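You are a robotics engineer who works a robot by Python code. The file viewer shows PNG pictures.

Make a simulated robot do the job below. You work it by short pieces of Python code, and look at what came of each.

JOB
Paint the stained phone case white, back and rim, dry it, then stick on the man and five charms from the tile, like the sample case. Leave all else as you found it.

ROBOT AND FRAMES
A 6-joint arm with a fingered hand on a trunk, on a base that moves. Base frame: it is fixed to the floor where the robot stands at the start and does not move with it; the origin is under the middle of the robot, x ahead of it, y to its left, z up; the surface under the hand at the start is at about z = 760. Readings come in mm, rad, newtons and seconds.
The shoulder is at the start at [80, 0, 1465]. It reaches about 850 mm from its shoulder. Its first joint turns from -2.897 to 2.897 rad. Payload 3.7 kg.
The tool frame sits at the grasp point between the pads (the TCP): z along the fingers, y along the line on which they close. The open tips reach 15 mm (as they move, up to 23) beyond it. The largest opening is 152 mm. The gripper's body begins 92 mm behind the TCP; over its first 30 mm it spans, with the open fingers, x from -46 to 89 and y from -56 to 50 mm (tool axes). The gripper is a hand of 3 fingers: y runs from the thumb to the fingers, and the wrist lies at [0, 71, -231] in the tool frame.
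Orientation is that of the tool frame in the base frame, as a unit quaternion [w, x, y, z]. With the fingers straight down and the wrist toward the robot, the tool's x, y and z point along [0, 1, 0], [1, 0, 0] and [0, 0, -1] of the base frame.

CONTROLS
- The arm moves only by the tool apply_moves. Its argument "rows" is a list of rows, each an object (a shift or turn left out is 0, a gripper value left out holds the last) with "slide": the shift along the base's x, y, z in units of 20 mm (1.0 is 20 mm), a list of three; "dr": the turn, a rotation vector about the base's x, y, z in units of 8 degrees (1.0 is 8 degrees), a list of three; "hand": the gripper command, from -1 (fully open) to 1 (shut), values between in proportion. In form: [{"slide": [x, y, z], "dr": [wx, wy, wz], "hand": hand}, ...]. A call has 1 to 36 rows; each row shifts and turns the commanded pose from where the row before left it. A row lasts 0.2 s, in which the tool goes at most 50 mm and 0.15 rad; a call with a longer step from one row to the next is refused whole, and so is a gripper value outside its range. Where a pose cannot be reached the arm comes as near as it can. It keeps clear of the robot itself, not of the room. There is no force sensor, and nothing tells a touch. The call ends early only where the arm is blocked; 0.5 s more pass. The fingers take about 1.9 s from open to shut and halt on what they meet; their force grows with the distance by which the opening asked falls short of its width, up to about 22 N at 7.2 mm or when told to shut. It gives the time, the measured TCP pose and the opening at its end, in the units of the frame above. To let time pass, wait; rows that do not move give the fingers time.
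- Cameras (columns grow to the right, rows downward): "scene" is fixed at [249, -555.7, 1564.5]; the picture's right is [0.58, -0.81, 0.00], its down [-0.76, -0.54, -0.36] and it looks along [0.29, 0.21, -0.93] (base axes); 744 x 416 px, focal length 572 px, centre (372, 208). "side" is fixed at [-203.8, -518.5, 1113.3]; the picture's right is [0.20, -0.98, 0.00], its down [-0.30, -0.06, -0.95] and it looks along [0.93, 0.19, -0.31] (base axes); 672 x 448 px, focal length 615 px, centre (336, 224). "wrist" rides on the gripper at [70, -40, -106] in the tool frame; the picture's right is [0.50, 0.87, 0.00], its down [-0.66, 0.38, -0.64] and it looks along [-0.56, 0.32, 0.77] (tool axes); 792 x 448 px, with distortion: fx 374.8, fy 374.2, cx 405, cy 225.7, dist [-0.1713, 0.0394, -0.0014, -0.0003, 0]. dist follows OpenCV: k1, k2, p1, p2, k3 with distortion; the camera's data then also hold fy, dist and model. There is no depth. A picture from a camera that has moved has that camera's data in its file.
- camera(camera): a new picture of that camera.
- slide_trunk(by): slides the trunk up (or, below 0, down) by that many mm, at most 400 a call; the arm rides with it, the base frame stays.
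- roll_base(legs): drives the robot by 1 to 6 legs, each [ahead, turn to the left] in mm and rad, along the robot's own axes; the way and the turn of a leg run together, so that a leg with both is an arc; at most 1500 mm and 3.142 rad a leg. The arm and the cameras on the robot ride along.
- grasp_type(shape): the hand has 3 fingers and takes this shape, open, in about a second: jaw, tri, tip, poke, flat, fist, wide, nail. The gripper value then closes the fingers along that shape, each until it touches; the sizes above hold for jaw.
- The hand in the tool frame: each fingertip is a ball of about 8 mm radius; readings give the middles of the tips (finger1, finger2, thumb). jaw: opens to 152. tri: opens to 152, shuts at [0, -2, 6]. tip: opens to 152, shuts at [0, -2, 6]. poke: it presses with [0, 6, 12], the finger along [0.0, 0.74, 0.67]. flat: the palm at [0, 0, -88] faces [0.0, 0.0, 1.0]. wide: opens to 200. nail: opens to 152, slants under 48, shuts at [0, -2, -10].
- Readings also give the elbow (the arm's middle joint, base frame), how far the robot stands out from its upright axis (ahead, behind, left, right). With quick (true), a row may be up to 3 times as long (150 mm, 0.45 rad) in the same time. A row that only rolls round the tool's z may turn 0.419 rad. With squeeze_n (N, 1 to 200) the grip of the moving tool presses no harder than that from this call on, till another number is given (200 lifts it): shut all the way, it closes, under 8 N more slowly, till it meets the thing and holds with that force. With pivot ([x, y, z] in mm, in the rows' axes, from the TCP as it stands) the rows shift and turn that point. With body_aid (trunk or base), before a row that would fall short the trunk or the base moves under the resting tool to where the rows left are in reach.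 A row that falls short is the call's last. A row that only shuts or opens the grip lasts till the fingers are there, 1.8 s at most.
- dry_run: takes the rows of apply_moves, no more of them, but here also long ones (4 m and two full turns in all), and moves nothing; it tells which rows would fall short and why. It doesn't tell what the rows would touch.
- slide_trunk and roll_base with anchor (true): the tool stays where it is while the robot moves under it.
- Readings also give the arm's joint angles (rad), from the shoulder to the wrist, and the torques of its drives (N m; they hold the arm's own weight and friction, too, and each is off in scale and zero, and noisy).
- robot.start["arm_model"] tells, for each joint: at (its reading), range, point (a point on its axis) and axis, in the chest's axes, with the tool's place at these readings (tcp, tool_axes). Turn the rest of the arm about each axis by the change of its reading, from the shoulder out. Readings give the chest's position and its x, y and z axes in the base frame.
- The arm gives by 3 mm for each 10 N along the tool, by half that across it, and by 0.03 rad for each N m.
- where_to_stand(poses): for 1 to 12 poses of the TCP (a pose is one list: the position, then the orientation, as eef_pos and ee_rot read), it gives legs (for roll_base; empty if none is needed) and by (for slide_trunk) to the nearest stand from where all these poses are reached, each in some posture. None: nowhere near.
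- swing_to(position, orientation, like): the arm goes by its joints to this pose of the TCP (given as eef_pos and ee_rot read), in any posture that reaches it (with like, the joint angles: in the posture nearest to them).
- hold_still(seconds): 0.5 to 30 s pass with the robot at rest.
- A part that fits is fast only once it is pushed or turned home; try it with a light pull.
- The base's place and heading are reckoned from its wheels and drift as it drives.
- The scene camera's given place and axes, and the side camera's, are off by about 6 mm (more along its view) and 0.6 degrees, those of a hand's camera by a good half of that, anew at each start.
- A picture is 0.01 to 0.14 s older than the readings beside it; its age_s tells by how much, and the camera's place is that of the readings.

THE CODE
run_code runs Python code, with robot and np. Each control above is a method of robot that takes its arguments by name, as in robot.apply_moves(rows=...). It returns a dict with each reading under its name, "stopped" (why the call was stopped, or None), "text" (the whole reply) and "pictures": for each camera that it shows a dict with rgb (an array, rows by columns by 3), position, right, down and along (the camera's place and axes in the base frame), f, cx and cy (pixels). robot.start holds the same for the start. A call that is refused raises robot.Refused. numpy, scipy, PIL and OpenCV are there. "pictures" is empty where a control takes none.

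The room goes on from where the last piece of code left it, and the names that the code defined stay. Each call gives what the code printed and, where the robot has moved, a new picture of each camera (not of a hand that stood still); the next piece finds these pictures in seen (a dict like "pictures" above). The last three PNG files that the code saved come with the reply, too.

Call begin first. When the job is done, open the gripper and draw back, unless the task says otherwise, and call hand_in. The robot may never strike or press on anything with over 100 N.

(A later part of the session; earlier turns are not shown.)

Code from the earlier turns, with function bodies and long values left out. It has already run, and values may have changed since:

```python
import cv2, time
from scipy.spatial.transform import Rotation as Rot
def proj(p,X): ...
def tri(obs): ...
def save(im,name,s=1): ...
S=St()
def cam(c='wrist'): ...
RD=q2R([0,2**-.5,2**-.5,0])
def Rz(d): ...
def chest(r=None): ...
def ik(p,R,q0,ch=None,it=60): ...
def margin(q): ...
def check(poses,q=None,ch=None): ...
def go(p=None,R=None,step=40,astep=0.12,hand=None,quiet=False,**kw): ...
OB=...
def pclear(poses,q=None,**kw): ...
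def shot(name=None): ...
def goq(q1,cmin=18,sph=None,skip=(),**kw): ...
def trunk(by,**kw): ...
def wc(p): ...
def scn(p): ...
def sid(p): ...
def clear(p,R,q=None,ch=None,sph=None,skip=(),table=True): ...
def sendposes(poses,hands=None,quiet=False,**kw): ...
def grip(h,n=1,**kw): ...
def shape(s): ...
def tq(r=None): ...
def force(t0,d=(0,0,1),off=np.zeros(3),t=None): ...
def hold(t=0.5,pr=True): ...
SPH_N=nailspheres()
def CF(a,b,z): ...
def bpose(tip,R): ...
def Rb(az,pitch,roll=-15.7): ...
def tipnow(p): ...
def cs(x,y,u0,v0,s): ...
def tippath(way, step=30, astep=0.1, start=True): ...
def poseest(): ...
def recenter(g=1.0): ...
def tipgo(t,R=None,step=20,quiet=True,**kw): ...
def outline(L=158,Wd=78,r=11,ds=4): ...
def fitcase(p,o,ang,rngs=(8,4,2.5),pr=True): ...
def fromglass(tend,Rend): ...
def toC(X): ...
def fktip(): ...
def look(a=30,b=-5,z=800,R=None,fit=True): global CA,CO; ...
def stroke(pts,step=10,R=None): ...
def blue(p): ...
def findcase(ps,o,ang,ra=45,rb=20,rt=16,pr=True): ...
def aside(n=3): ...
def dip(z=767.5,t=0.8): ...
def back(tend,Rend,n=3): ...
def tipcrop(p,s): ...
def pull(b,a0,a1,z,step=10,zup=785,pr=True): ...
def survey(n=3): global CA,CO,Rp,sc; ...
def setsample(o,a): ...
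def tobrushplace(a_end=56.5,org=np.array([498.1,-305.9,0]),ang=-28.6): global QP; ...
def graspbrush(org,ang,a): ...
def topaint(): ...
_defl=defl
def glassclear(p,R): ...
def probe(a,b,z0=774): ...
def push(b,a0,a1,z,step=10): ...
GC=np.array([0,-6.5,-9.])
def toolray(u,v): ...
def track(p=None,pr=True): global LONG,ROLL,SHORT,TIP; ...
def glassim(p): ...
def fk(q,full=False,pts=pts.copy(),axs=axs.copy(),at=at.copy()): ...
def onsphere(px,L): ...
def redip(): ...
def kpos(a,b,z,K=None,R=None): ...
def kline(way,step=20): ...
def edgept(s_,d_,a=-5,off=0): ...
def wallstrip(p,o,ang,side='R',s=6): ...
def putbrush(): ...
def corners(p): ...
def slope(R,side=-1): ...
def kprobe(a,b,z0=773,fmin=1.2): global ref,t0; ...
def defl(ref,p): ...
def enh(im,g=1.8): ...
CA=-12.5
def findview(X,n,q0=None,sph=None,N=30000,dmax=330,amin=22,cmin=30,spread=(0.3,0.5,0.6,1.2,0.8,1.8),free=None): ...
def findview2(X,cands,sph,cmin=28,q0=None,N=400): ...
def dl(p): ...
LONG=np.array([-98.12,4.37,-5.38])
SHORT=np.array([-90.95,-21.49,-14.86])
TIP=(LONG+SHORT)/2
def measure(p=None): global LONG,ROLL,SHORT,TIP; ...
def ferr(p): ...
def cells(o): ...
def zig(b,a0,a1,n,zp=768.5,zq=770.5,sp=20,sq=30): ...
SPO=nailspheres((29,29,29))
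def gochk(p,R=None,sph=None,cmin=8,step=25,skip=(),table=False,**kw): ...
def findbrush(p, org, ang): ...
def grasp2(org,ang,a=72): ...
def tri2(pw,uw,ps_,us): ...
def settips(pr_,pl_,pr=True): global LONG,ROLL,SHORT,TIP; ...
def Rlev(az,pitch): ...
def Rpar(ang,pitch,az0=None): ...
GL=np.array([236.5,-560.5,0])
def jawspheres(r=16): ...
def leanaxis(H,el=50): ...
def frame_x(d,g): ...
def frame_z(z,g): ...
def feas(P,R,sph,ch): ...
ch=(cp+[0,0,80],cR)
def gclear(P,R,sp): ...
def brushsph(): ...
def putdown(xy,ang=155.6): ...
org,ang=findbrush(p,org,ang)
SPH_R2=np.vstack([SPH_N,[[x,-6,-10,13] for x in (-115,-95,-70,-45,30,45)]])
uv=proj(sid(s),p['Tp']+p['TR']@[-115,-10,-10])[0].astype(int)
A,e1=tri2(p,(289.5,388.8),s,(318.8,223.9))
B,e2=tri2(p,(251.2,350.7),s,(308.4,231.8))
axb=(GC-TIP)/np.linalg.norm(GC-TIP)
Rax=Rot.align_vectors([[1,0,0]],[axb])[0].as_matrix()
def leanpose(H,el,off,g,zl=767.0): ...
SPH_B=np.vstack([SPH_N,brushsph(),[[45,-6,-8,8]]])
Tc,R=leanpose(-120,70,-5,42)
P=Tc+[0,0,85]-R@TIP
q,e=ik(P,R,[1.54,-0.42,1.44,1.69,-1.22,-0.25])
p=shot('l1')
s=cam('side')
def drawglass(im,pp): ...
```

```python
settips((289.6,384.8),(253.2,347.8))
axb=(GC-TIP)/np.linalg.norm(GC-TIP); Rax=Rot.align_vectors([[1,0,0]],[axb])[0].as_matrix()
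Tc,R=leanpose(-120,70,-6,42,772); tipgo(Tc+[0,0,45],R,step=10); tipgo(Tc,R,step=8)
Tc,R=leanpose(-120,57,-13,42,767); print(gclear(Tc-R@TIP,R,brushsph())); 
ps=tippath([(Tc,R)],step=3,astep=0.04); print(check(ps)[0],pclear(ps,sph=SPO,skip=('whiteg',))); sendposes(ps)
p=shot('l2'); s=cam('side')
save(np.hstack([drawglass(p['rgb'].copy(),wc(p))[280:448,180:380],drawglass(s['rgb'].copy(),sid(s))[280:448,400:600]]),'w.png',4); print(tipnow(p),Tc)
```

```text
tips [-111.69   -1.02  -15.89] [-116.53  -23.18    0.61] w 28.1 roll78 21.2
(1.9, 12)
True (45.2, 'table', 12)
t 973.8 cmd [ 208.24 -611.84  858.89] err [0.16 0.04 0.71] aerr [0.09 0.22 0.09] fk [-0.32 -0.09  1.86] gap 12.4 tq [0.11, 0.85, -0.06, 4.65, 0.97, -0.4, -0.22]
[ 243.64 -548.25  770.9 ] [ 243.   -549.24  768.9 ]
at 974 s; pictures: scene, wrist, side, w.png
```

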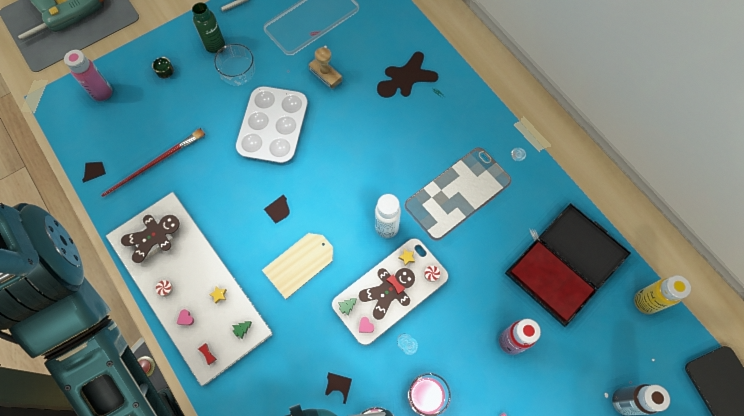

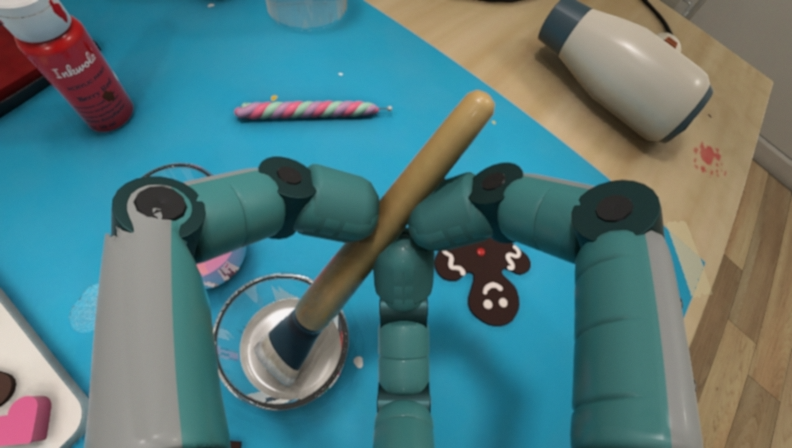

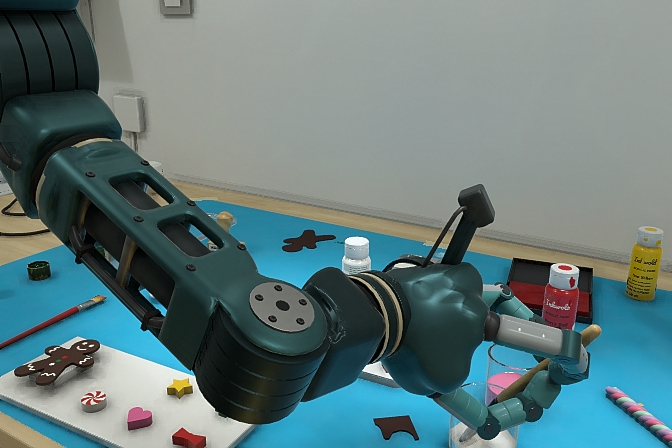

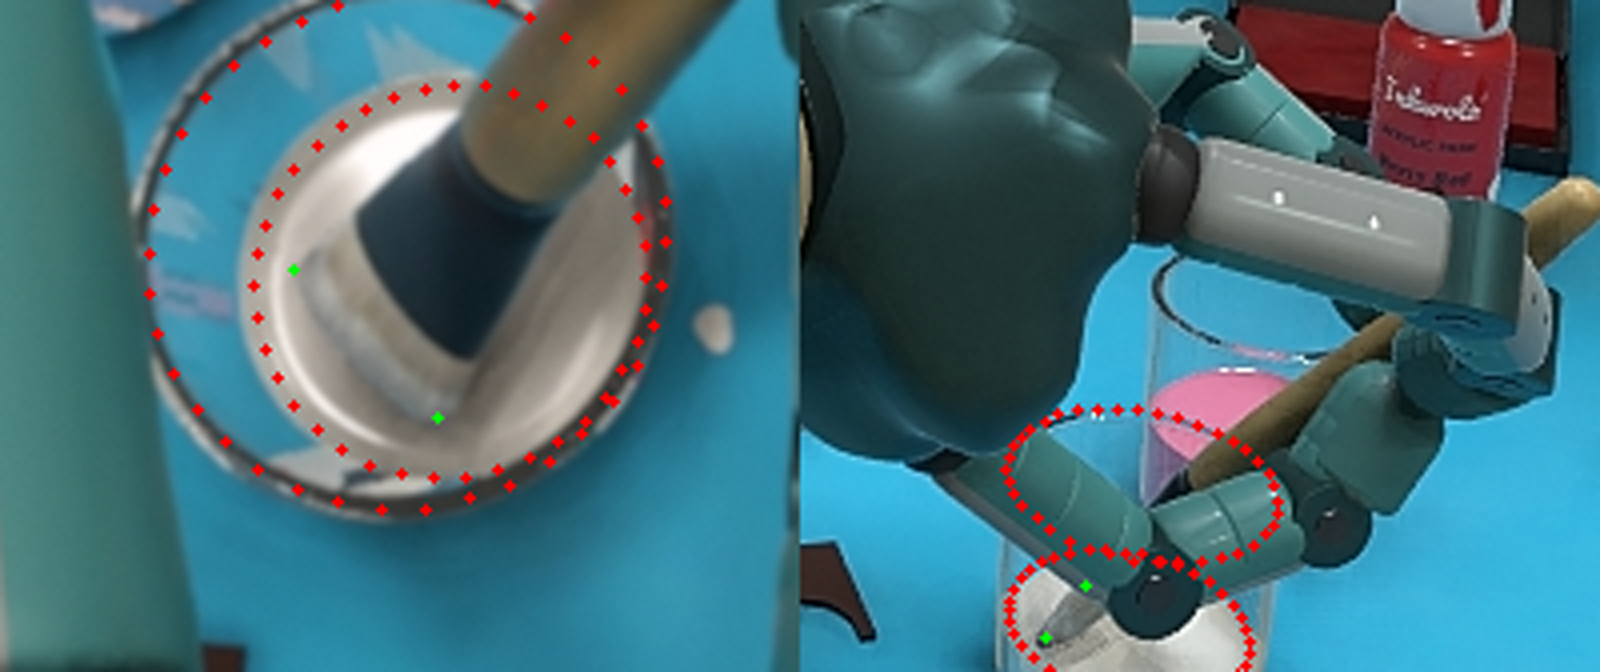

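```python
ref=shot(); t0=tq()
for k in range(4):
    go(S.p-[0,0,1.0],quiet=True); p=shot(); d=_defl(ref,p,(462,88,500,125)); print(k,tipnow(p),d,round(force(t0,off=TIP),2))
    if np.linalg.norm(d)>0.9: break
grip(0.8); grip(0.65); hold(0.7)
```

```text
0 [ 244.17 -548.74  770.  ] [1.5 1. ] 0.25
0.8 gap 13.5 [[10.5, 6.0, -12.1], [-8.3, 5.2, -11.4], [0.2, -19.8, -9.9]] [206.9, -613.2, 861.2]
0.65 gap 27.9 [[18.6, 11.0, -10.3], [-18.9, 11.1, -10.6], [-0.6, -21.4, -9.8]] [206.9, -613.1, 861.2]
hold 976.7 28.0 [[18.6, 11.0, -10.3], [-18.9, 11.1, -10.6], [-0.6, -21.4, -9.8]] [206.9, -613.1, 861.2] [0.45, 1.28, -0.01, 4.45, 0.88, -0.39, -0.2]
at 977 s; pictures: scene, wrist, side
```

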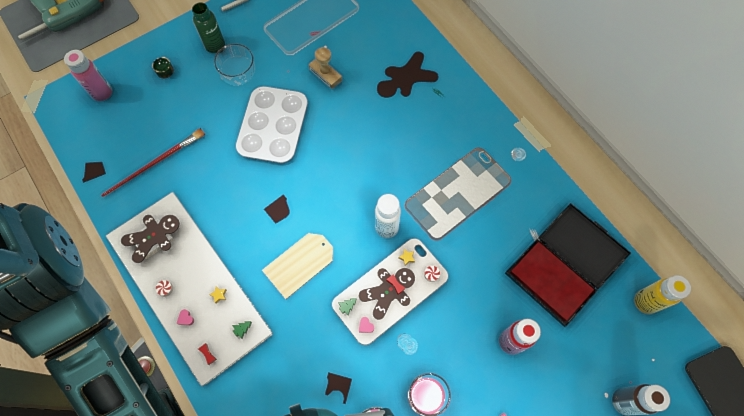

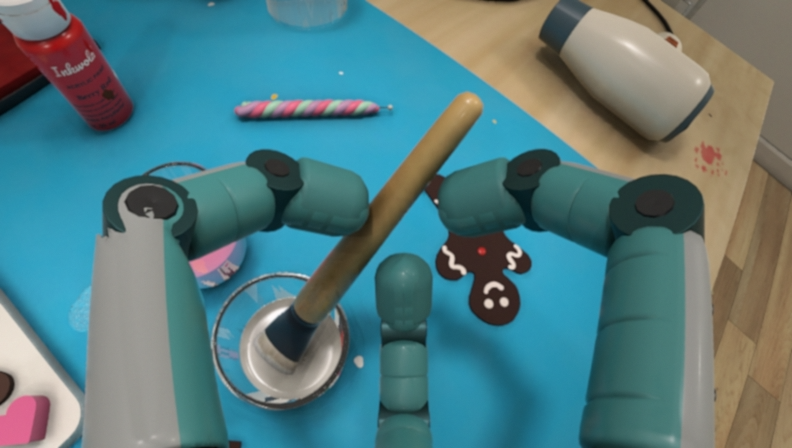

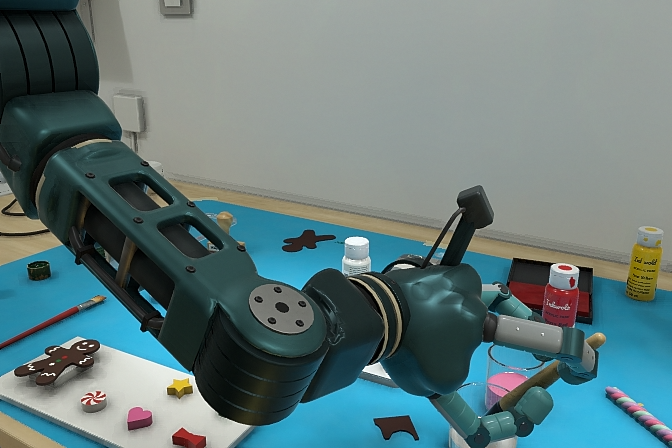

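```python
grip(0.45); hold(0.7,False); pa=shot('l3')
go(S.p-25*S.R[:,2]+[0,0,6],step=8,quiet=True); gochk(S.p-35*S.R[:,2]+[0,0,35],sph=SPO,step=15); hold(1,False)
pb=shot('l4'); s=cam('side')
save(pb['rgb'][0:448,200:600],'w.png',2); save(s['rgb'][270:448,420:672],'s.png',4)
```

```text
0.45 gap 41.2 [[24.8, 14.0, -10.1], [-25.3, 15.6, -10.1], [-0.1, -30.3, -10.7]] [206.9, -613.1, 861.2]
at 982 s; pictures: scene, wrist, side, w.png, s.png
```

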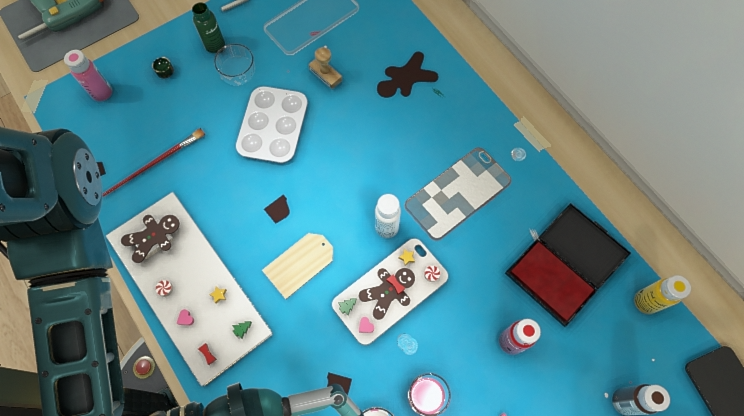

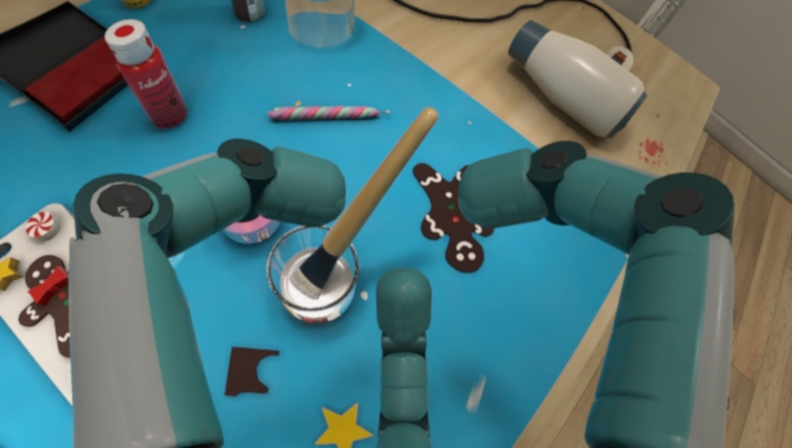

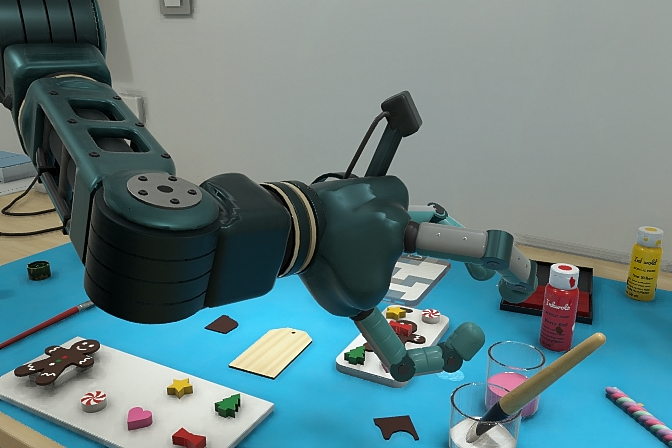

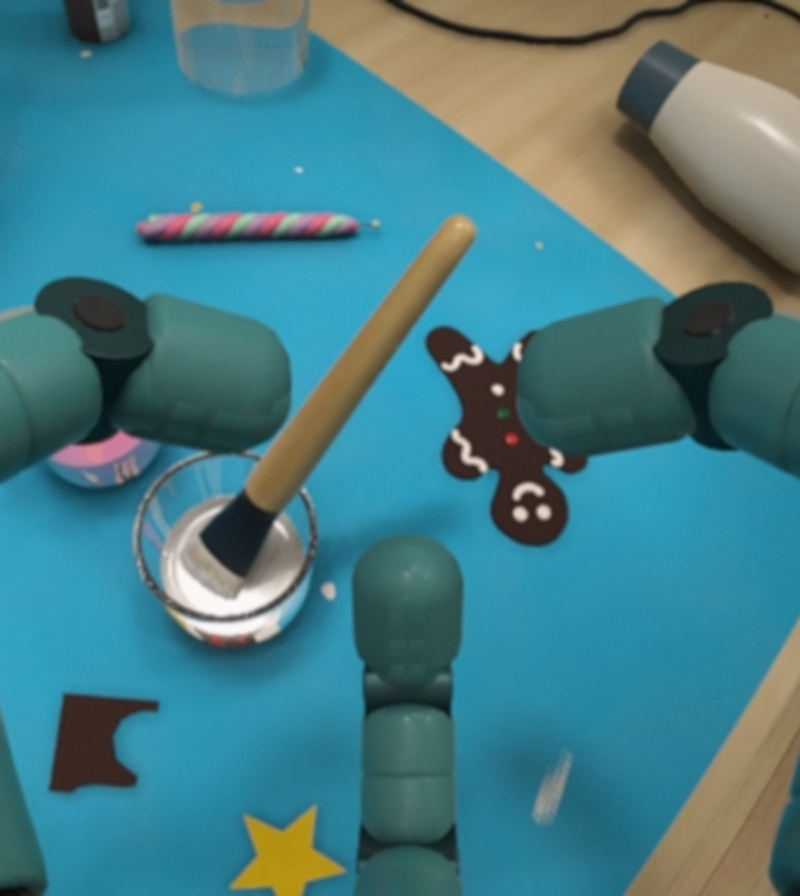

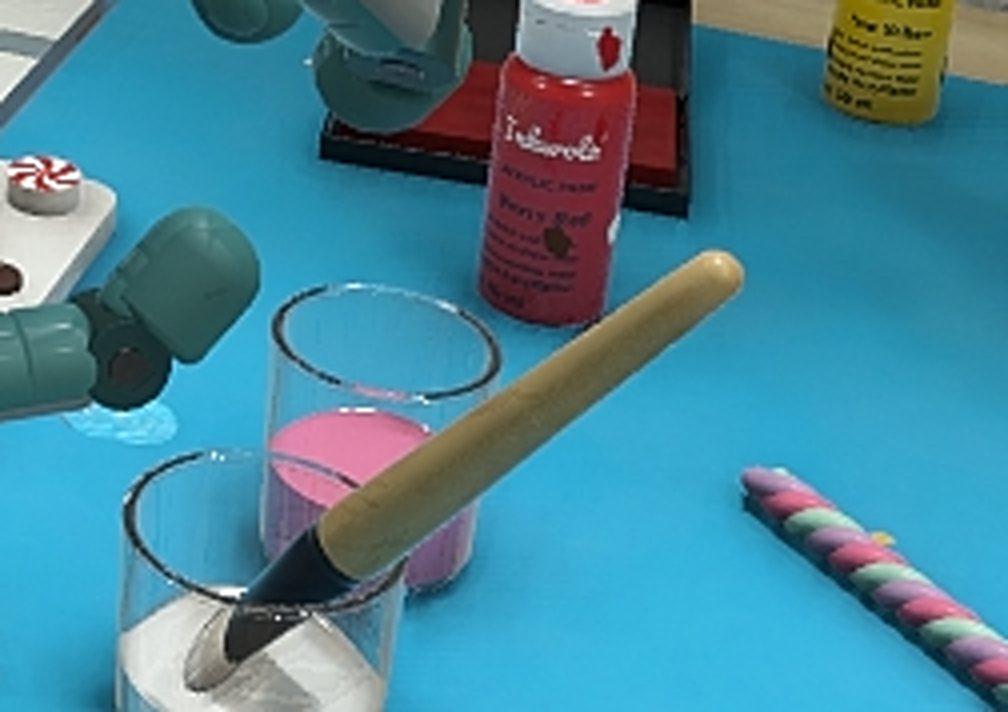

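```python
E,e1=tri([(wc(pb),428.7,115.7),(sid(s),599.3,338.4)]); Fp,e2=tri([(wc(pb),331.2,251.2),(sid(s),503.6,408.4)]); print(E,e1,Fp,e2)
d=(E-Fp)/np.linalg.norm(E-Fp); print(np.linalg.norm(E-Fp),'heading',np.degrees(np.arctan2(d[1],d[0])),'el',np.degrees(np.arcsin(d[2])),'tip',Fp-58*d)
Eend=E+4.5*d
ch=chest()
for a in (65,72):
  for g in range(-180,180,20):
    R=frame_z(-d,g); r_=[feas(Eend-L*d-R@[0,0,6],R,jawspheres(30),ch) for L in (a,-25)]
    P=Eend-a*d-R@[0,0,6]
    if min(x[0] for x in r_)>12: print(a,g,r_[0],r_[1],gclear(P,R,jawspheres(26)),gclear(P,R,jawspheres(16)))
```

```text
[ 202.19 -633.08  895.02] [1.1418974024979236, 0.7484036794044789] [ 231.01 -575.5   808.25] [0.5794823202262762, 0.3892803681335003]
108.04548803880516 heading -116.59126368796363 el 53.422555685301944 tip [ 246.48 -544.6   761.67]
65 -180 (45.4, array([ 1.32,  0.33,  1.13,  0.88, -1.7 ,  2.18])) (118.7, array([ 1.36,  0.47,  1.17,  0.9 , -1.85,  2.3 ])) (31.4, 0) (28.8, 0)
65 -160 (47.9, array([ 1.29,  0.26,  1.28,  0.73, -1.58,  2.52])) (108.6, array([ 1.34,  0.41,  1.32,  0.74, -1.76,  2.61])) (31.1, 0) (28.9, 0)
65 -100 (50.5, array([ 1.12,  0.23,  1.44,  0.07, -1.56, -2.72])) (117.0, array([ 1.19,  0.39,  1.47,  0.08, -1.76, -2.77])) (32.0, 16) (29.0, 16)
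65 -80 (46.4, array([ 1.07,  0.27,  1.37, -0.12, -1.67, -2.4 ])) (117.6, array([ 1.14,  0.42,  1.41, -0.13, -1.85, -2.5 ])) (31.8, 16) (28.8, 16)
72 -180 (39.7, array([ 1.32,  0.32,  1.12,  0.88, -1.69,  2.17])) (118.7, array([ 1.36,  0.47,  1.17,  0.9 , -1.85,  2.3 ])) (25.0, 0) (21.9, 0)
72 -160 (42.7, array([ 1.29,  0.25,  1.28,  0.73, -1.57,  2.51])) (108.6, array([ 1.34,  0.41,  1.32,  0.74, -1.76,  2.61])) (24.6, 0) (22.0, 0)
72 -100 (44.9, array([ 1.11,  0.22,  1.43,  0.07, -1.54, -2.71])) (117.0, array([ 1.19,  0.39,  1.47,  0.08, -1.76, -2.77])) (25.7, 16) (22.1, 16)
72 -80 (40.7, array([ 1.06,  0.26,  1.37, -0.12, -1.65, -2.39])) (117.6, array([ 1.14,  0.42,  1.41, -0.13, -1.85, -2.5 ])) (25.5, 16) (22.0, 16)
at 982 s; pictures: none, as the robot has not moved
```

```python
for k,L in enumerate((0,30,60,90)):
    X=Eend-L*d; OB[f'br{k}']=(X[0],X[1],14,X[2]+12)
Rg=frame_z(-d,-175); Ppre=Eend+45*d-Rg@[0,0,6]
q,e=ik(Ppre,Rg,[1.36,0.47,1.17,0.9,-1.85,2.3]); print(q,e,margin(q))
gochk(S.p+[0,0,40],sph=SPO,step=20)
goq(q,cmin=15,sph=SPO)
shape('tri'); grip(0.5); hold(0.5,False); recenter(0.5); go(Eend+15*d-Rg@[0,0,6],Rg,step=10)
p=shot('l5'); s=cam('side')
im=p['rgb'].copy()
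for L in (0,20,40,60,80,112):
    u=proj(wc(p),Eend-L*d)[0]; cv2.circle(im,(int(u[0]),int(u[1])),2,(255,0,0),-1)
for z in (6,26,46,66,86,116):
    u=proj(wc(p),p['Tp']+p['TR']@[0,0,z])[0]; cv2.circle(im,(int(u[0]),int(u[1])),2,(0,255,0),-1)
save(im[0:300,250:550],'w.png',3)
```

```text
[ 1.37  0.49  1.21  0.87 -1.85  2.4 ] 1.9250536992380653e-05 0.1565840169214543
t 986.8 cmd [ 187.49 -662.56  939.59] err [-1.09 -0.84  0.31] aerr [ 0.16 -0.13  0.  ] fk [-1.7  -0.6   0.83] gap 41.3 tq [0.66, 12.82, -0.07, 4.51, 0.7, 0.01, -0.01]
tri 143.0 [[70.7, 39.9, 7.4], [-70.0, 39.5, 6.9], [0.3, -81.7, 7.1]]
0.5 gap 36.1 [[23.1, 13.1, 6.1], [-23.9, 12.5, 5.8], [0.0, -27.1, 5.7]] [186.4, -663.5, 939.5]
recenter [-1.58 -0.17  0.05]
t 992.2 cmd [ 195.39 -646.67  915.49] err [ 0.01 -1.53  0.61] aerr [-0.17 -0.14 -0.21] fk [ 0.24 -0.82  1.49] gap 35.9 tq [0.32, 12.56, 0.01, 4.74, 0.64, -0.03, 0.0]
at 992 s; pictures: scene, wrist, side, w.png
```

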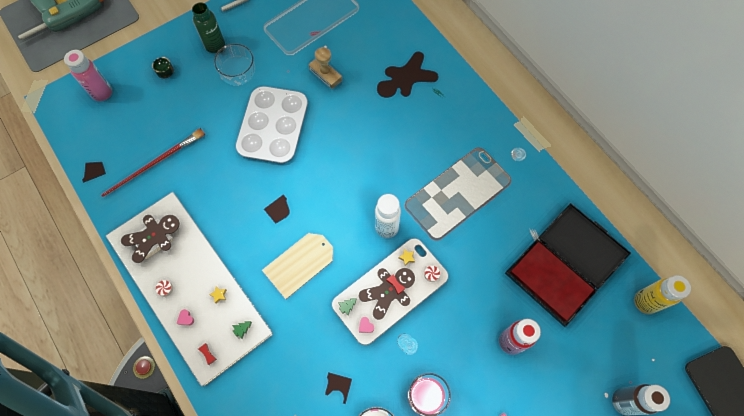

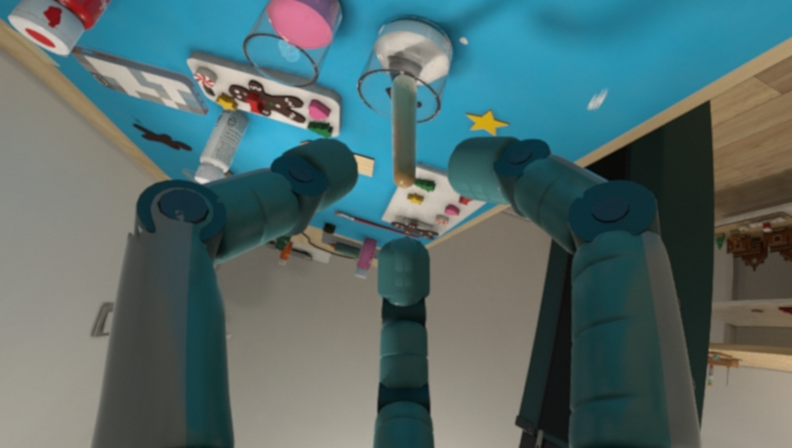

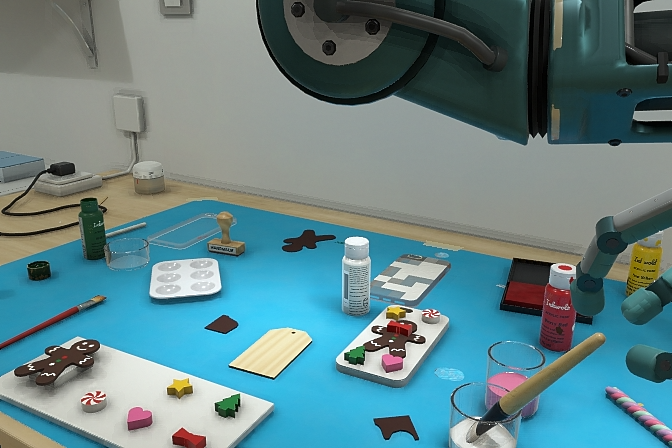

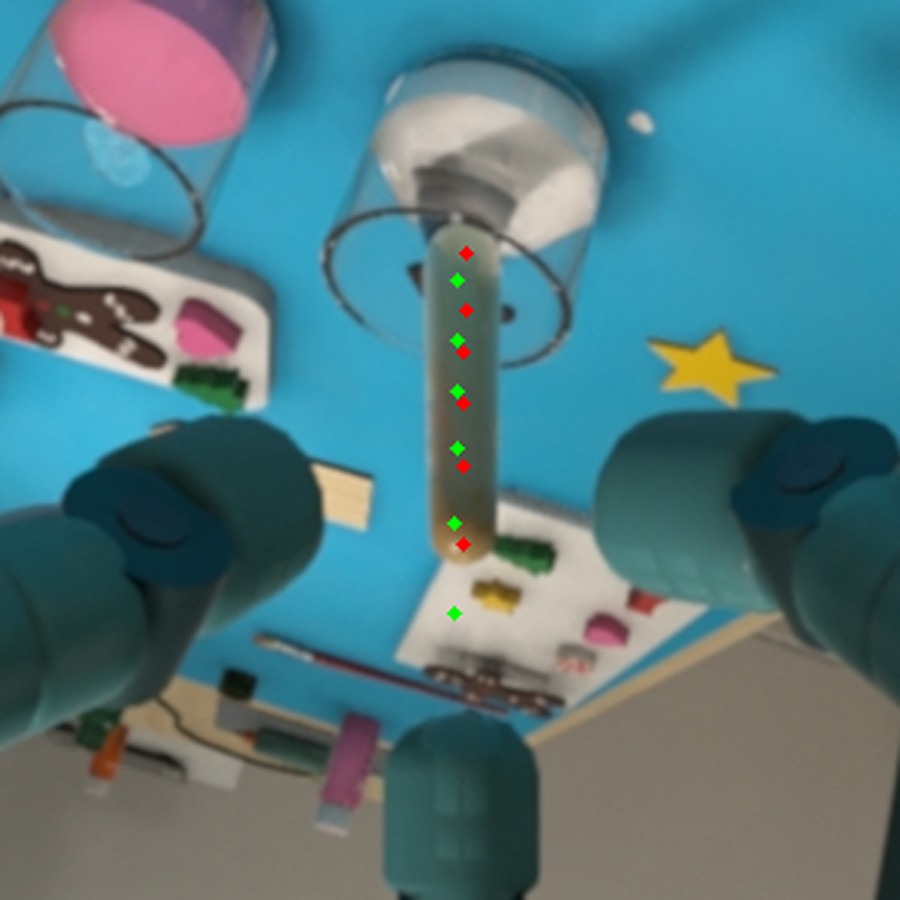

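```python
for k in range(4): OB.pop(f'br{k}')
Pg=Eend-80*d-Rg@[0,0,6]+Rg@[0,-2.0,0]*0
go(Pg,step=10); p1=shot('l6')
grip(0.7); grip(1.0,squeeze_n=5); hold(1.5); grip(1.0,squeeze_n=15); hold(1); p2=shot('l7')
save(np.hstack([p1['rgb'][:,250:550],p2['rgb'][:,250:550]]),'w.png',2)
```

```text
t 994.6 cmd [ 220.73 -596.04  839.2 ] err [-0.63  1.14  0.9 ] aerr [-0.1  -0.11 -0.09] fk [-0.36 -0.16  1.84] gap 35.9 tq [0.24, 10.05, 0.01, 4.64, 0.69, -0.11, 0.01]
0.7 gap 21.5 [[16.9, 10.1, 5.8], [-16.8, 10.0, 6.1], [0.4, -19.1, 7.2]] [219.9, -595.1, 840.2]
1.0 gap 8.6 [[12.7, 7.5, 5.6], [-11.3, 6.6, 7.0], [-0.2, -12.9, 7.2]] [220.0, -595.2, 840.2]
hold 998.3 9.1 [[12.7, 7.5, 5.6], [-11.3, 6.6, 7.0], [-0.4, -11.8, 6.0]] [219.9, -595.2, 840.2] [0.56, 10.37, -0.06, 4.5, 0.69, -0.2, 0.04]
1.0 gap 9.7 [[11.2, 7.1, 6.0], [-11.2, 7.1, 5.3], [-0.1, -11.2, 5.8]] [219.9, -595.2, 840.2]
hold 1000.0 8.8 [[11.2, 7.1, 6.0], [-12.0, 6.7, 4.9], [0.1, -12.8, 6.3]] [219.9, -595.2, 840.2] [0.47, 10.3, -0.04, 4.46, 0.69, -0.21, 0.04]
at 1000 s; pictures: scene, wrist, side, w.png
```

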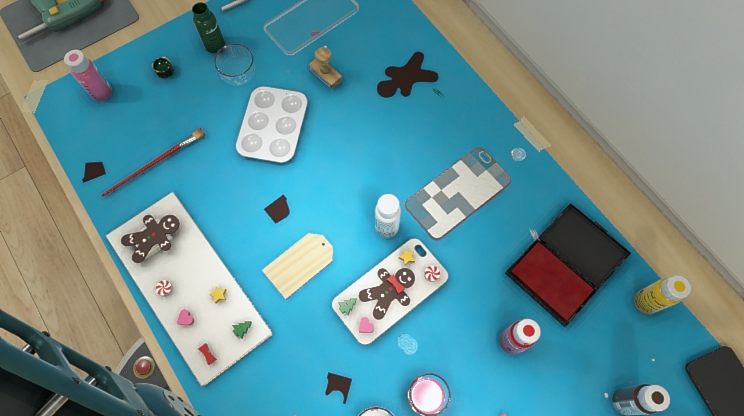

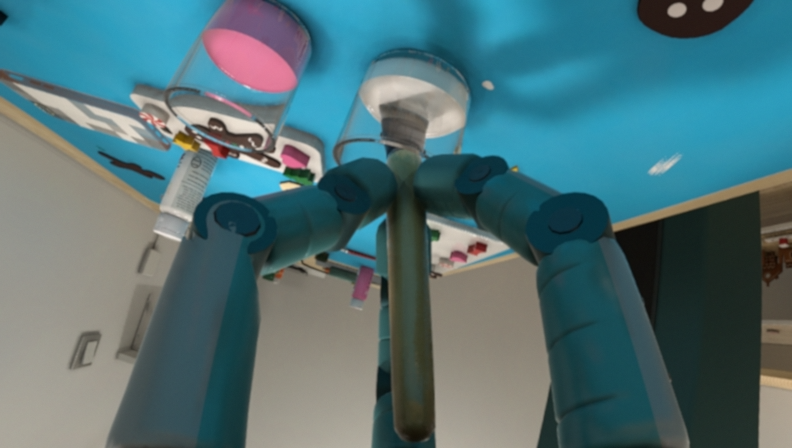

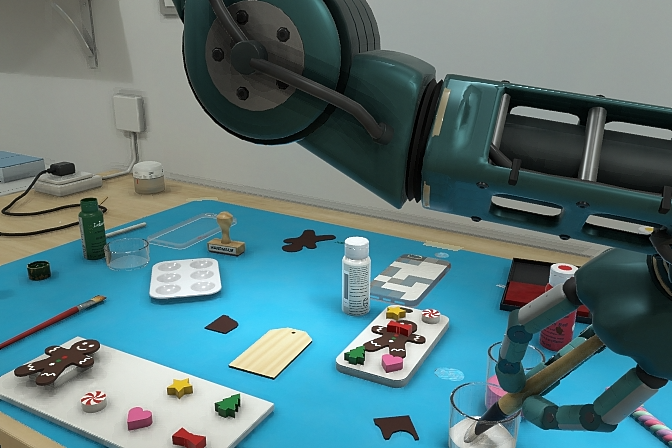

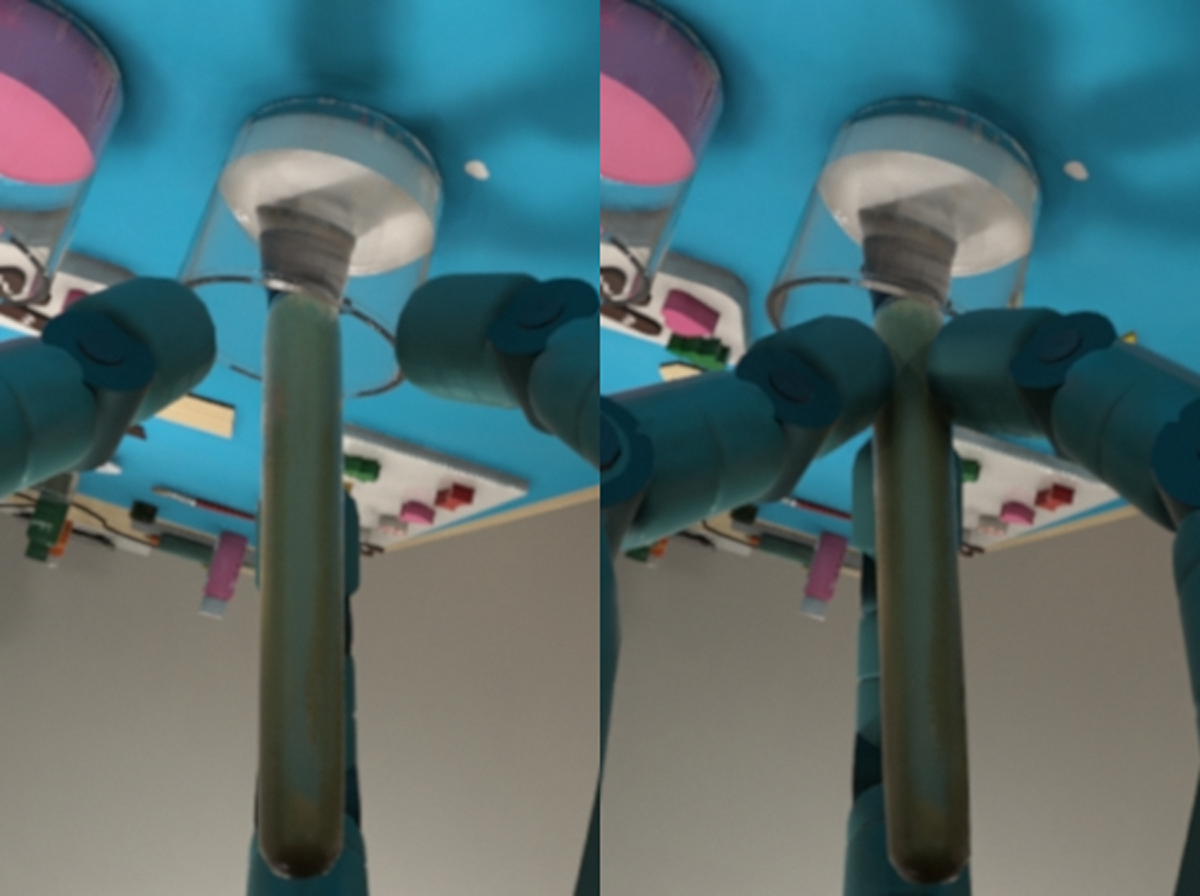

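```python
TIP=np.array([0,0,91.5]); GC=np.array([0,0,6.])
print(S.p+S.R@TIP)
t1=S.p+S.R@TIP
axr=np.cross(d,[0,0,1.]); axr/=np.linalg.norm(axr); R2=Rot.from_rotvec(axr*np.radians(14)).as_matrix()@S.R
way=[(t1+[0,0,2.5]+1.0*d,S.R),(np.r_[GL[:2]+0.45*(t1[:2]-GL[:2]),775],R2),(np.r_[GL[:2],800],R2),(np.r_[GL[:2],830],R2)]
ps=tippath(way,step=6,astep=0.04); print(check(ps)); 
SPT=jawspheres(13); print(min(gclear(P,R,SPT) for P,R in ps),pclear(ps,sph=SPT,skip=('whiteg',)))
sendposes(ps); p=shot('a1'); save(p['rgb'][0:200,305:505],'w.png',4)
```

```text
[ 245.14 -547.28  765.73]
(True, (0.24258687009433277, array([ 1.25,  0.13,  1.77,  0.77, -1.76,  2.44])))
(16.4, 0) (47.8, 'pinkg', 17)
t 1004.0 cmd [ 220.77 -591.91  914.49] err [-0.87 -0.19  1.31] aerr [ 0.24 -0.04  0.23] fk [-1.01 -0.57  1.15] gap 9.6 tq [0.45, 9.01, -0.03, 4.6, 0.58, 0.16, 0.0]
at 1004 s; pictures: scene, wrist, side, w.png
```

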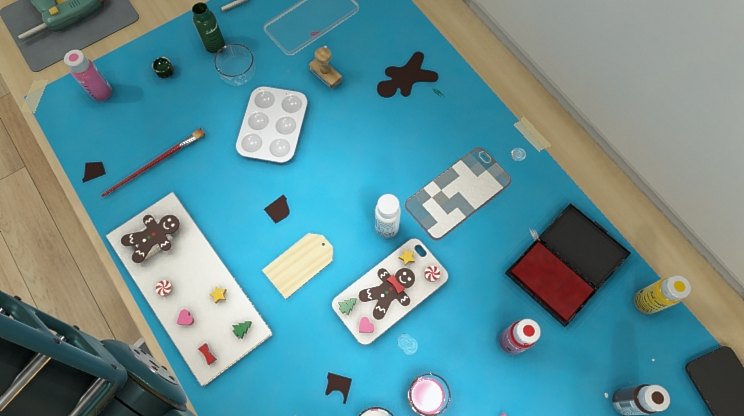

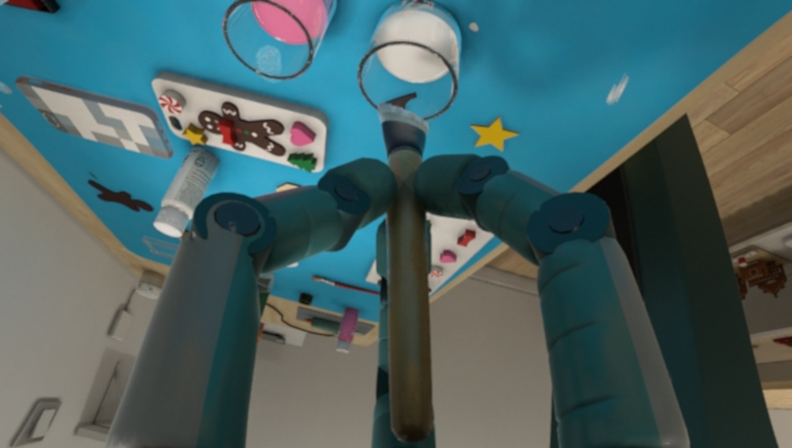

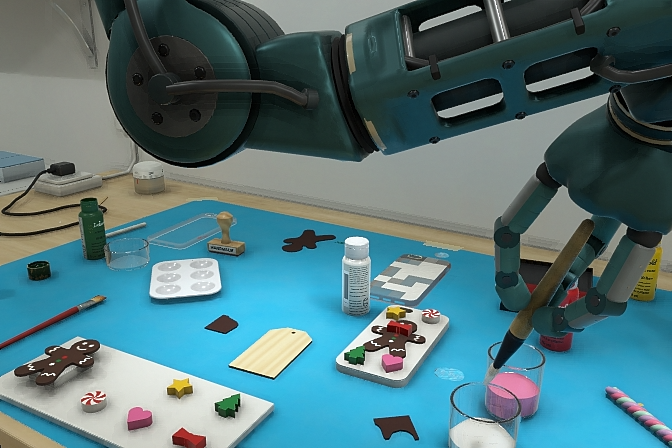

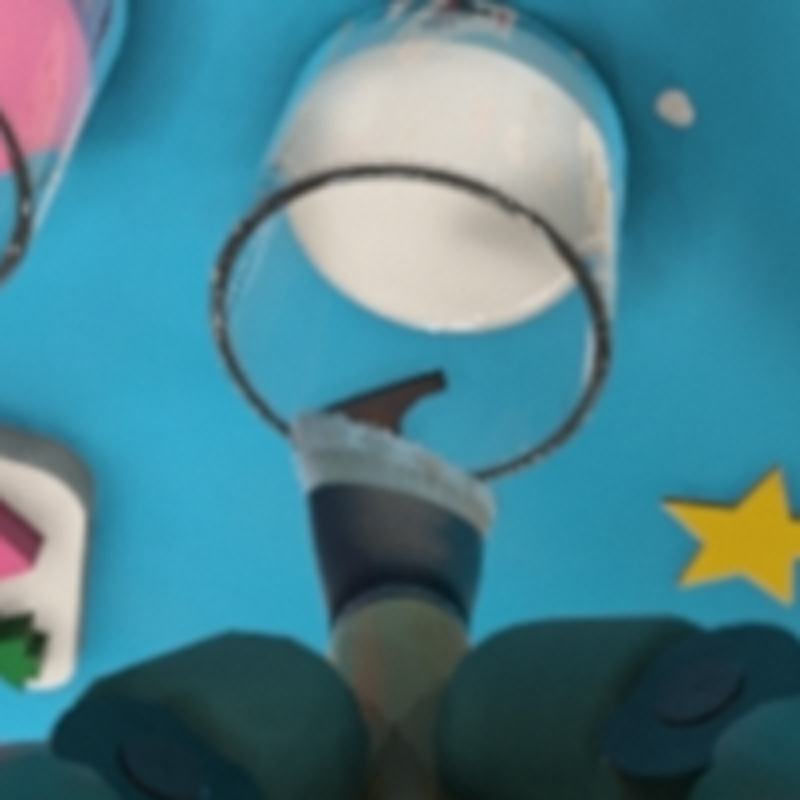

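```python
SPA=np.vstack([jawspheres(14),[[0,y,z,r] for y,z,r in [(0,25,9),(0,40,9),(0,55,11),(0,70,12),(-8,84,6),(8,84,6)]]])
cp,cR=chest(); print(cp)
def Rax_(h,lean=0,lh=None):
    # brush upright, tool x along heading h; top leaning by `lean` deg toward heading lh
    R=Rz(h-90)@RD
    if lean: 
        lh=h if lh is None else lh; R=Rot.from_rotvec(np.radians(lean)*np.cross([0,0,1.],Rz(lh)[:,0])).as_matrix()@R
    return R
Cw=np.array([620,-490,0]); 
for dz in (-60,0,50):
    ch=(cp+[0,0,dz],cR)
    for nm,h,pts_ in [('near',CA+180,[(-83,-30),(-83,30)]),('far',CA,[(83,-30),(83,30)]),('right',CA-90,[(-70,-43),(70,-43)]),('left',CA+90,[(-70,43),(70,43)])]:
        for hh in (h,h+180):
            R=Rax_(hh); print(dz,nm,round(hh),[feas(Cw+Rz(CA)@[a,b,765]-R@TIP,R,SPA[:-2],ch) for a,b in pts_])
```

```text
[  58.  -270.3 1412.7]
-60 near 164 [(14.5, array([-0.05,  0.44,  1.38, -0.71, -1.75, -1.74])), (14.5, array([-0.19,  0.45,  1.36, -0.72, -1.83, -1.63]))]
-60 near 344 [(-99, None), (14.5, array([ 0.13,  0.46,  1.33,  0.72, -1.87,  1.56]))]
-60 far -16 [(-99, None), (-99, None)]
-60 far 164 [(-99, None), (-99, None)]
-60 right -106 [(-99, None), (-99, None)]
-60 right 74 [(-99, None), (-99, None)]
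-60 left 74 [(-99, None), (-99, None)]
-60 left 254 [(-99, None), (-99, None)]
0 near 164 [(14.5, array([-0.05,  0.44,  1.15, -0.7 , -1.57, -1.59])), (14.5, array([-0.19,  0.45,  1.13, -0.69, -1.65, -1.48]))]
0 near 344 [(14.5, array([ 0.26,  0.53,  0.98,  0.66, -1.74,  1.28])), (14.5, array([ 0.13,  0.47,  1.09,  0.69, -1.69,  1.41]))]
0 far -16 [(-99, None), (-99, None)]
0 far 164 [(-99, None), (-99, None)]
0 right -106 [(14.5, array([ 0.16,  0.28,  1.4 ,  0.18, -1.  ,  2.86])), (-99, None)]
0 right 74 [(-99, None), (-99, None)]
0 left 74 [(-99, None), (-99, None)]
0 left 254 [(-99, None), (-99, None)]
50 near 164 [(14.5, array([-0.05,  0.49,  0.87, -0.71, -1.4 , -1.44])), (14.5, array([-0.19,  0.5 ,  0.84, -0.7 , -1.47, -1.33]))]
50 near 344 [(14.5, array([ 0.26,  0.62,  0.62,  0.66, -1.52,  1.11])), (14.5, array([ 0.13,  0.53,  0.79,  0.68, -1.51,  1.26]))]
50 far -16 [(-99, None), (-99, None)]
50 far 164 [(-99, None), (-99, None)]
50 right -106 [(14.5, array([ 0.16,  0.3 ,  1.18,  0.21, -0.8 ,  2.81])), (-99, None)]
50 right 74 [(-99, None), (-99, None)]
50 left 74 [(-99, None), (-99, None)]
50 left 254 [(-99, None), (-99, None)]
at 1004 s; pictures: none, as the robot has not moved
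```

```python
seeds=[np.array(s_) for s_ in ([0.2,0.4,1.2,0.7,-1.5,1.3],[-0.1,0.4,1.2,-0.7,-1.5,-1.5],[0.1,0.3,1.4,0.2,-1.0,2.6],[0.0,0.3,1.4,-0.2,-1.0,-2.6],[0.1,0.6,0.7,0.0,-1.6,0.0])]
def okq(P,R,ch):
    for s_ in seeds:
        q,e=ik(P,R,s_,ch)
        if e<1e-3 and margin(q)>0.1 and q[2]>0.45: return q
    return None
for du in (0,60,110):
 for dz in (-40,20):
  for lean in (0,13,25):
    ch=(cp+du*Rz(-19.1)[:,0]+[0,0,dz],cR); row=''
    for nm,h,pts_ in [('near',CA+180,[(-83,-30),(-83,30)]),('far',CA,[(83,-30),(83,30)]),('right',CA-90,[(-70,-43),(70,-43)]),('left',CA+90,[(-70,43),(70,43)])]:
        row+=' '+nm+':'
        for hh in (h,h+180):
            R=Rax_(hh,lean,CA+180); row+=''.join('X' if okq(Cw+Rz(CA)@[a,b,765]-R@TIP,R,ch) is not None else '.' for a,b in pts_)+'/'
    print(du,dz,lean,row)
```

```text
0 -40 0  near:XX/XX/ far:../../ right:XX/../ left:../../
0 -40 13  near:XX/XX/ far:../../ right:XX/../ left:../../
0 -40 25  near:XX/XX/ far:XX/XX/ right:XX/.X/ left:.X/../
0 20 0  near:XX/XX/ far:../../ right:X./../ left:../../
0 20 13  near:XX/XX/ far:../../ right:XX/../ left:../../
0 20 25  near:XX/XX/ far:../XX/ right:XX/X./ left:X./../
60 -40 0  near:XX/../ far:../../ right:X./../ left:../../
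60 -40 13  near:XX/XX/ far:XX/XX/ right:XX/.X/ left:.X/../
60 -40 25  near:XX/XX/ far:XX/XX/ right:XX/../ left:../../
60 20 0  near:XX/XX/ far:../../ right:XX/../ left:../../
60 20 13  near:XX/XX/ far:.X/XX/ right:XX/../ left:../../
60 20 25  near:XX/XX/ far:XX/XX/ right:XX/.X/ left:.X/../
110 -40 0  near:X./../ far:XX/XX/ right:X./../ left:../../
110 -40 13  near:XX/.X/ far:XX/XX/ right:XX/../ left:../../
110 -40 25  near:XX/XX/ far:XX/XX/ right:XX/../ left:../../
110 20 0  near:XX/XX/ far:../X./ right:XX/../ left:../../
110 20 13  near:XX/XX/ far:XX/XX/ right:XX/.X/ left:.X/../
110 20 25  near:XX/XX/ far:XX/XX/ right:XX/.X/ left:.X/../
at 1004 s; pictures: none, as the robot has not moved
```

```python
tipgo([236.5,-560.5,865],step=15); trunk(-35)
R=Rax_(-106,10,164); q,e=ik(np.array([590,-345,830])-R@TIP,R,[0.0,0.3,1.4,0.2,-1.3,2.6]); print(q,e)
goq(q,cmin=18,sph=SPA); hold(0.5,False); pA=shot('c1a'); sA=cam('side'); cA=cam('scene')
R=Rax_(-25,10,164); q,e=ik(np.array([590,-345,830])-R@TIP,R,[0.0,0.4,1.2,0.7,-1.5,1.5]); print(q,e)
goq(q,cmin=18,sph=SPA); hold(0.5,False); pB=shot('c1b'); sB=cam('side'); cB=cam('scene')
def tc(p,s,f):
    uv=proj(f(s),tipnow(p))[0].round().astype(int); print(uv); return cv2.resize(s['rgb'][uv[1]-25:uv[1]+15,uv[0]-20:uv[0]+20],None,fx=12,fy=12,interpolation=cv2.INTER_CUBIC)
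save(np.vstack([np.hstack([cv2.resize(p['rgb'][85:145,375:435],None,fx=8,fy=8,interpolation=cv2.INTER_CUBIC),tc(p,s,sid),tc(p,c,scn)]) for p,s,c in ((pA,sA,cA),(pB,sB,cB))]),'w.png')
```

```text
trunk [57.7, -270.9, 1376.6] [219.4, -591.4, 916.2] None
[-0.32  0.17  1.89 -0.2  -1.21  3.  ] 0.3877169438520888
t 1010.0 cmd [ 573.58 -374.07  929.75] err [ 1.42 -0.53 -1.65] aerr [-0.05 -0.66  0.29] fk [ 0.81 -1.67 -2.39] gap 9.2 tq [0.44, 9.51, -0.04, 5.71, -0.2, 0.67, -0.1]
[-0.1   0.3   1.72  0.68 -1.67  1.89] 7.032312993846463e-05
t 1013.5 cmd [ 574.66 -340.6   920.16] err [ 0.54 -0.3  -0.16] aerr [ 0.1  -0.14  0.32] fk [ 1.42 -1.91 -0.97] gap 9.2 tq [0.68, 11.54, -0.03, 4.78, 0.5, 0.4, -0.05]
[361 223]
[424 145]
[323 228]
[393 128]
at 1014 s; pictures: scene, wrist, side, w.png
```

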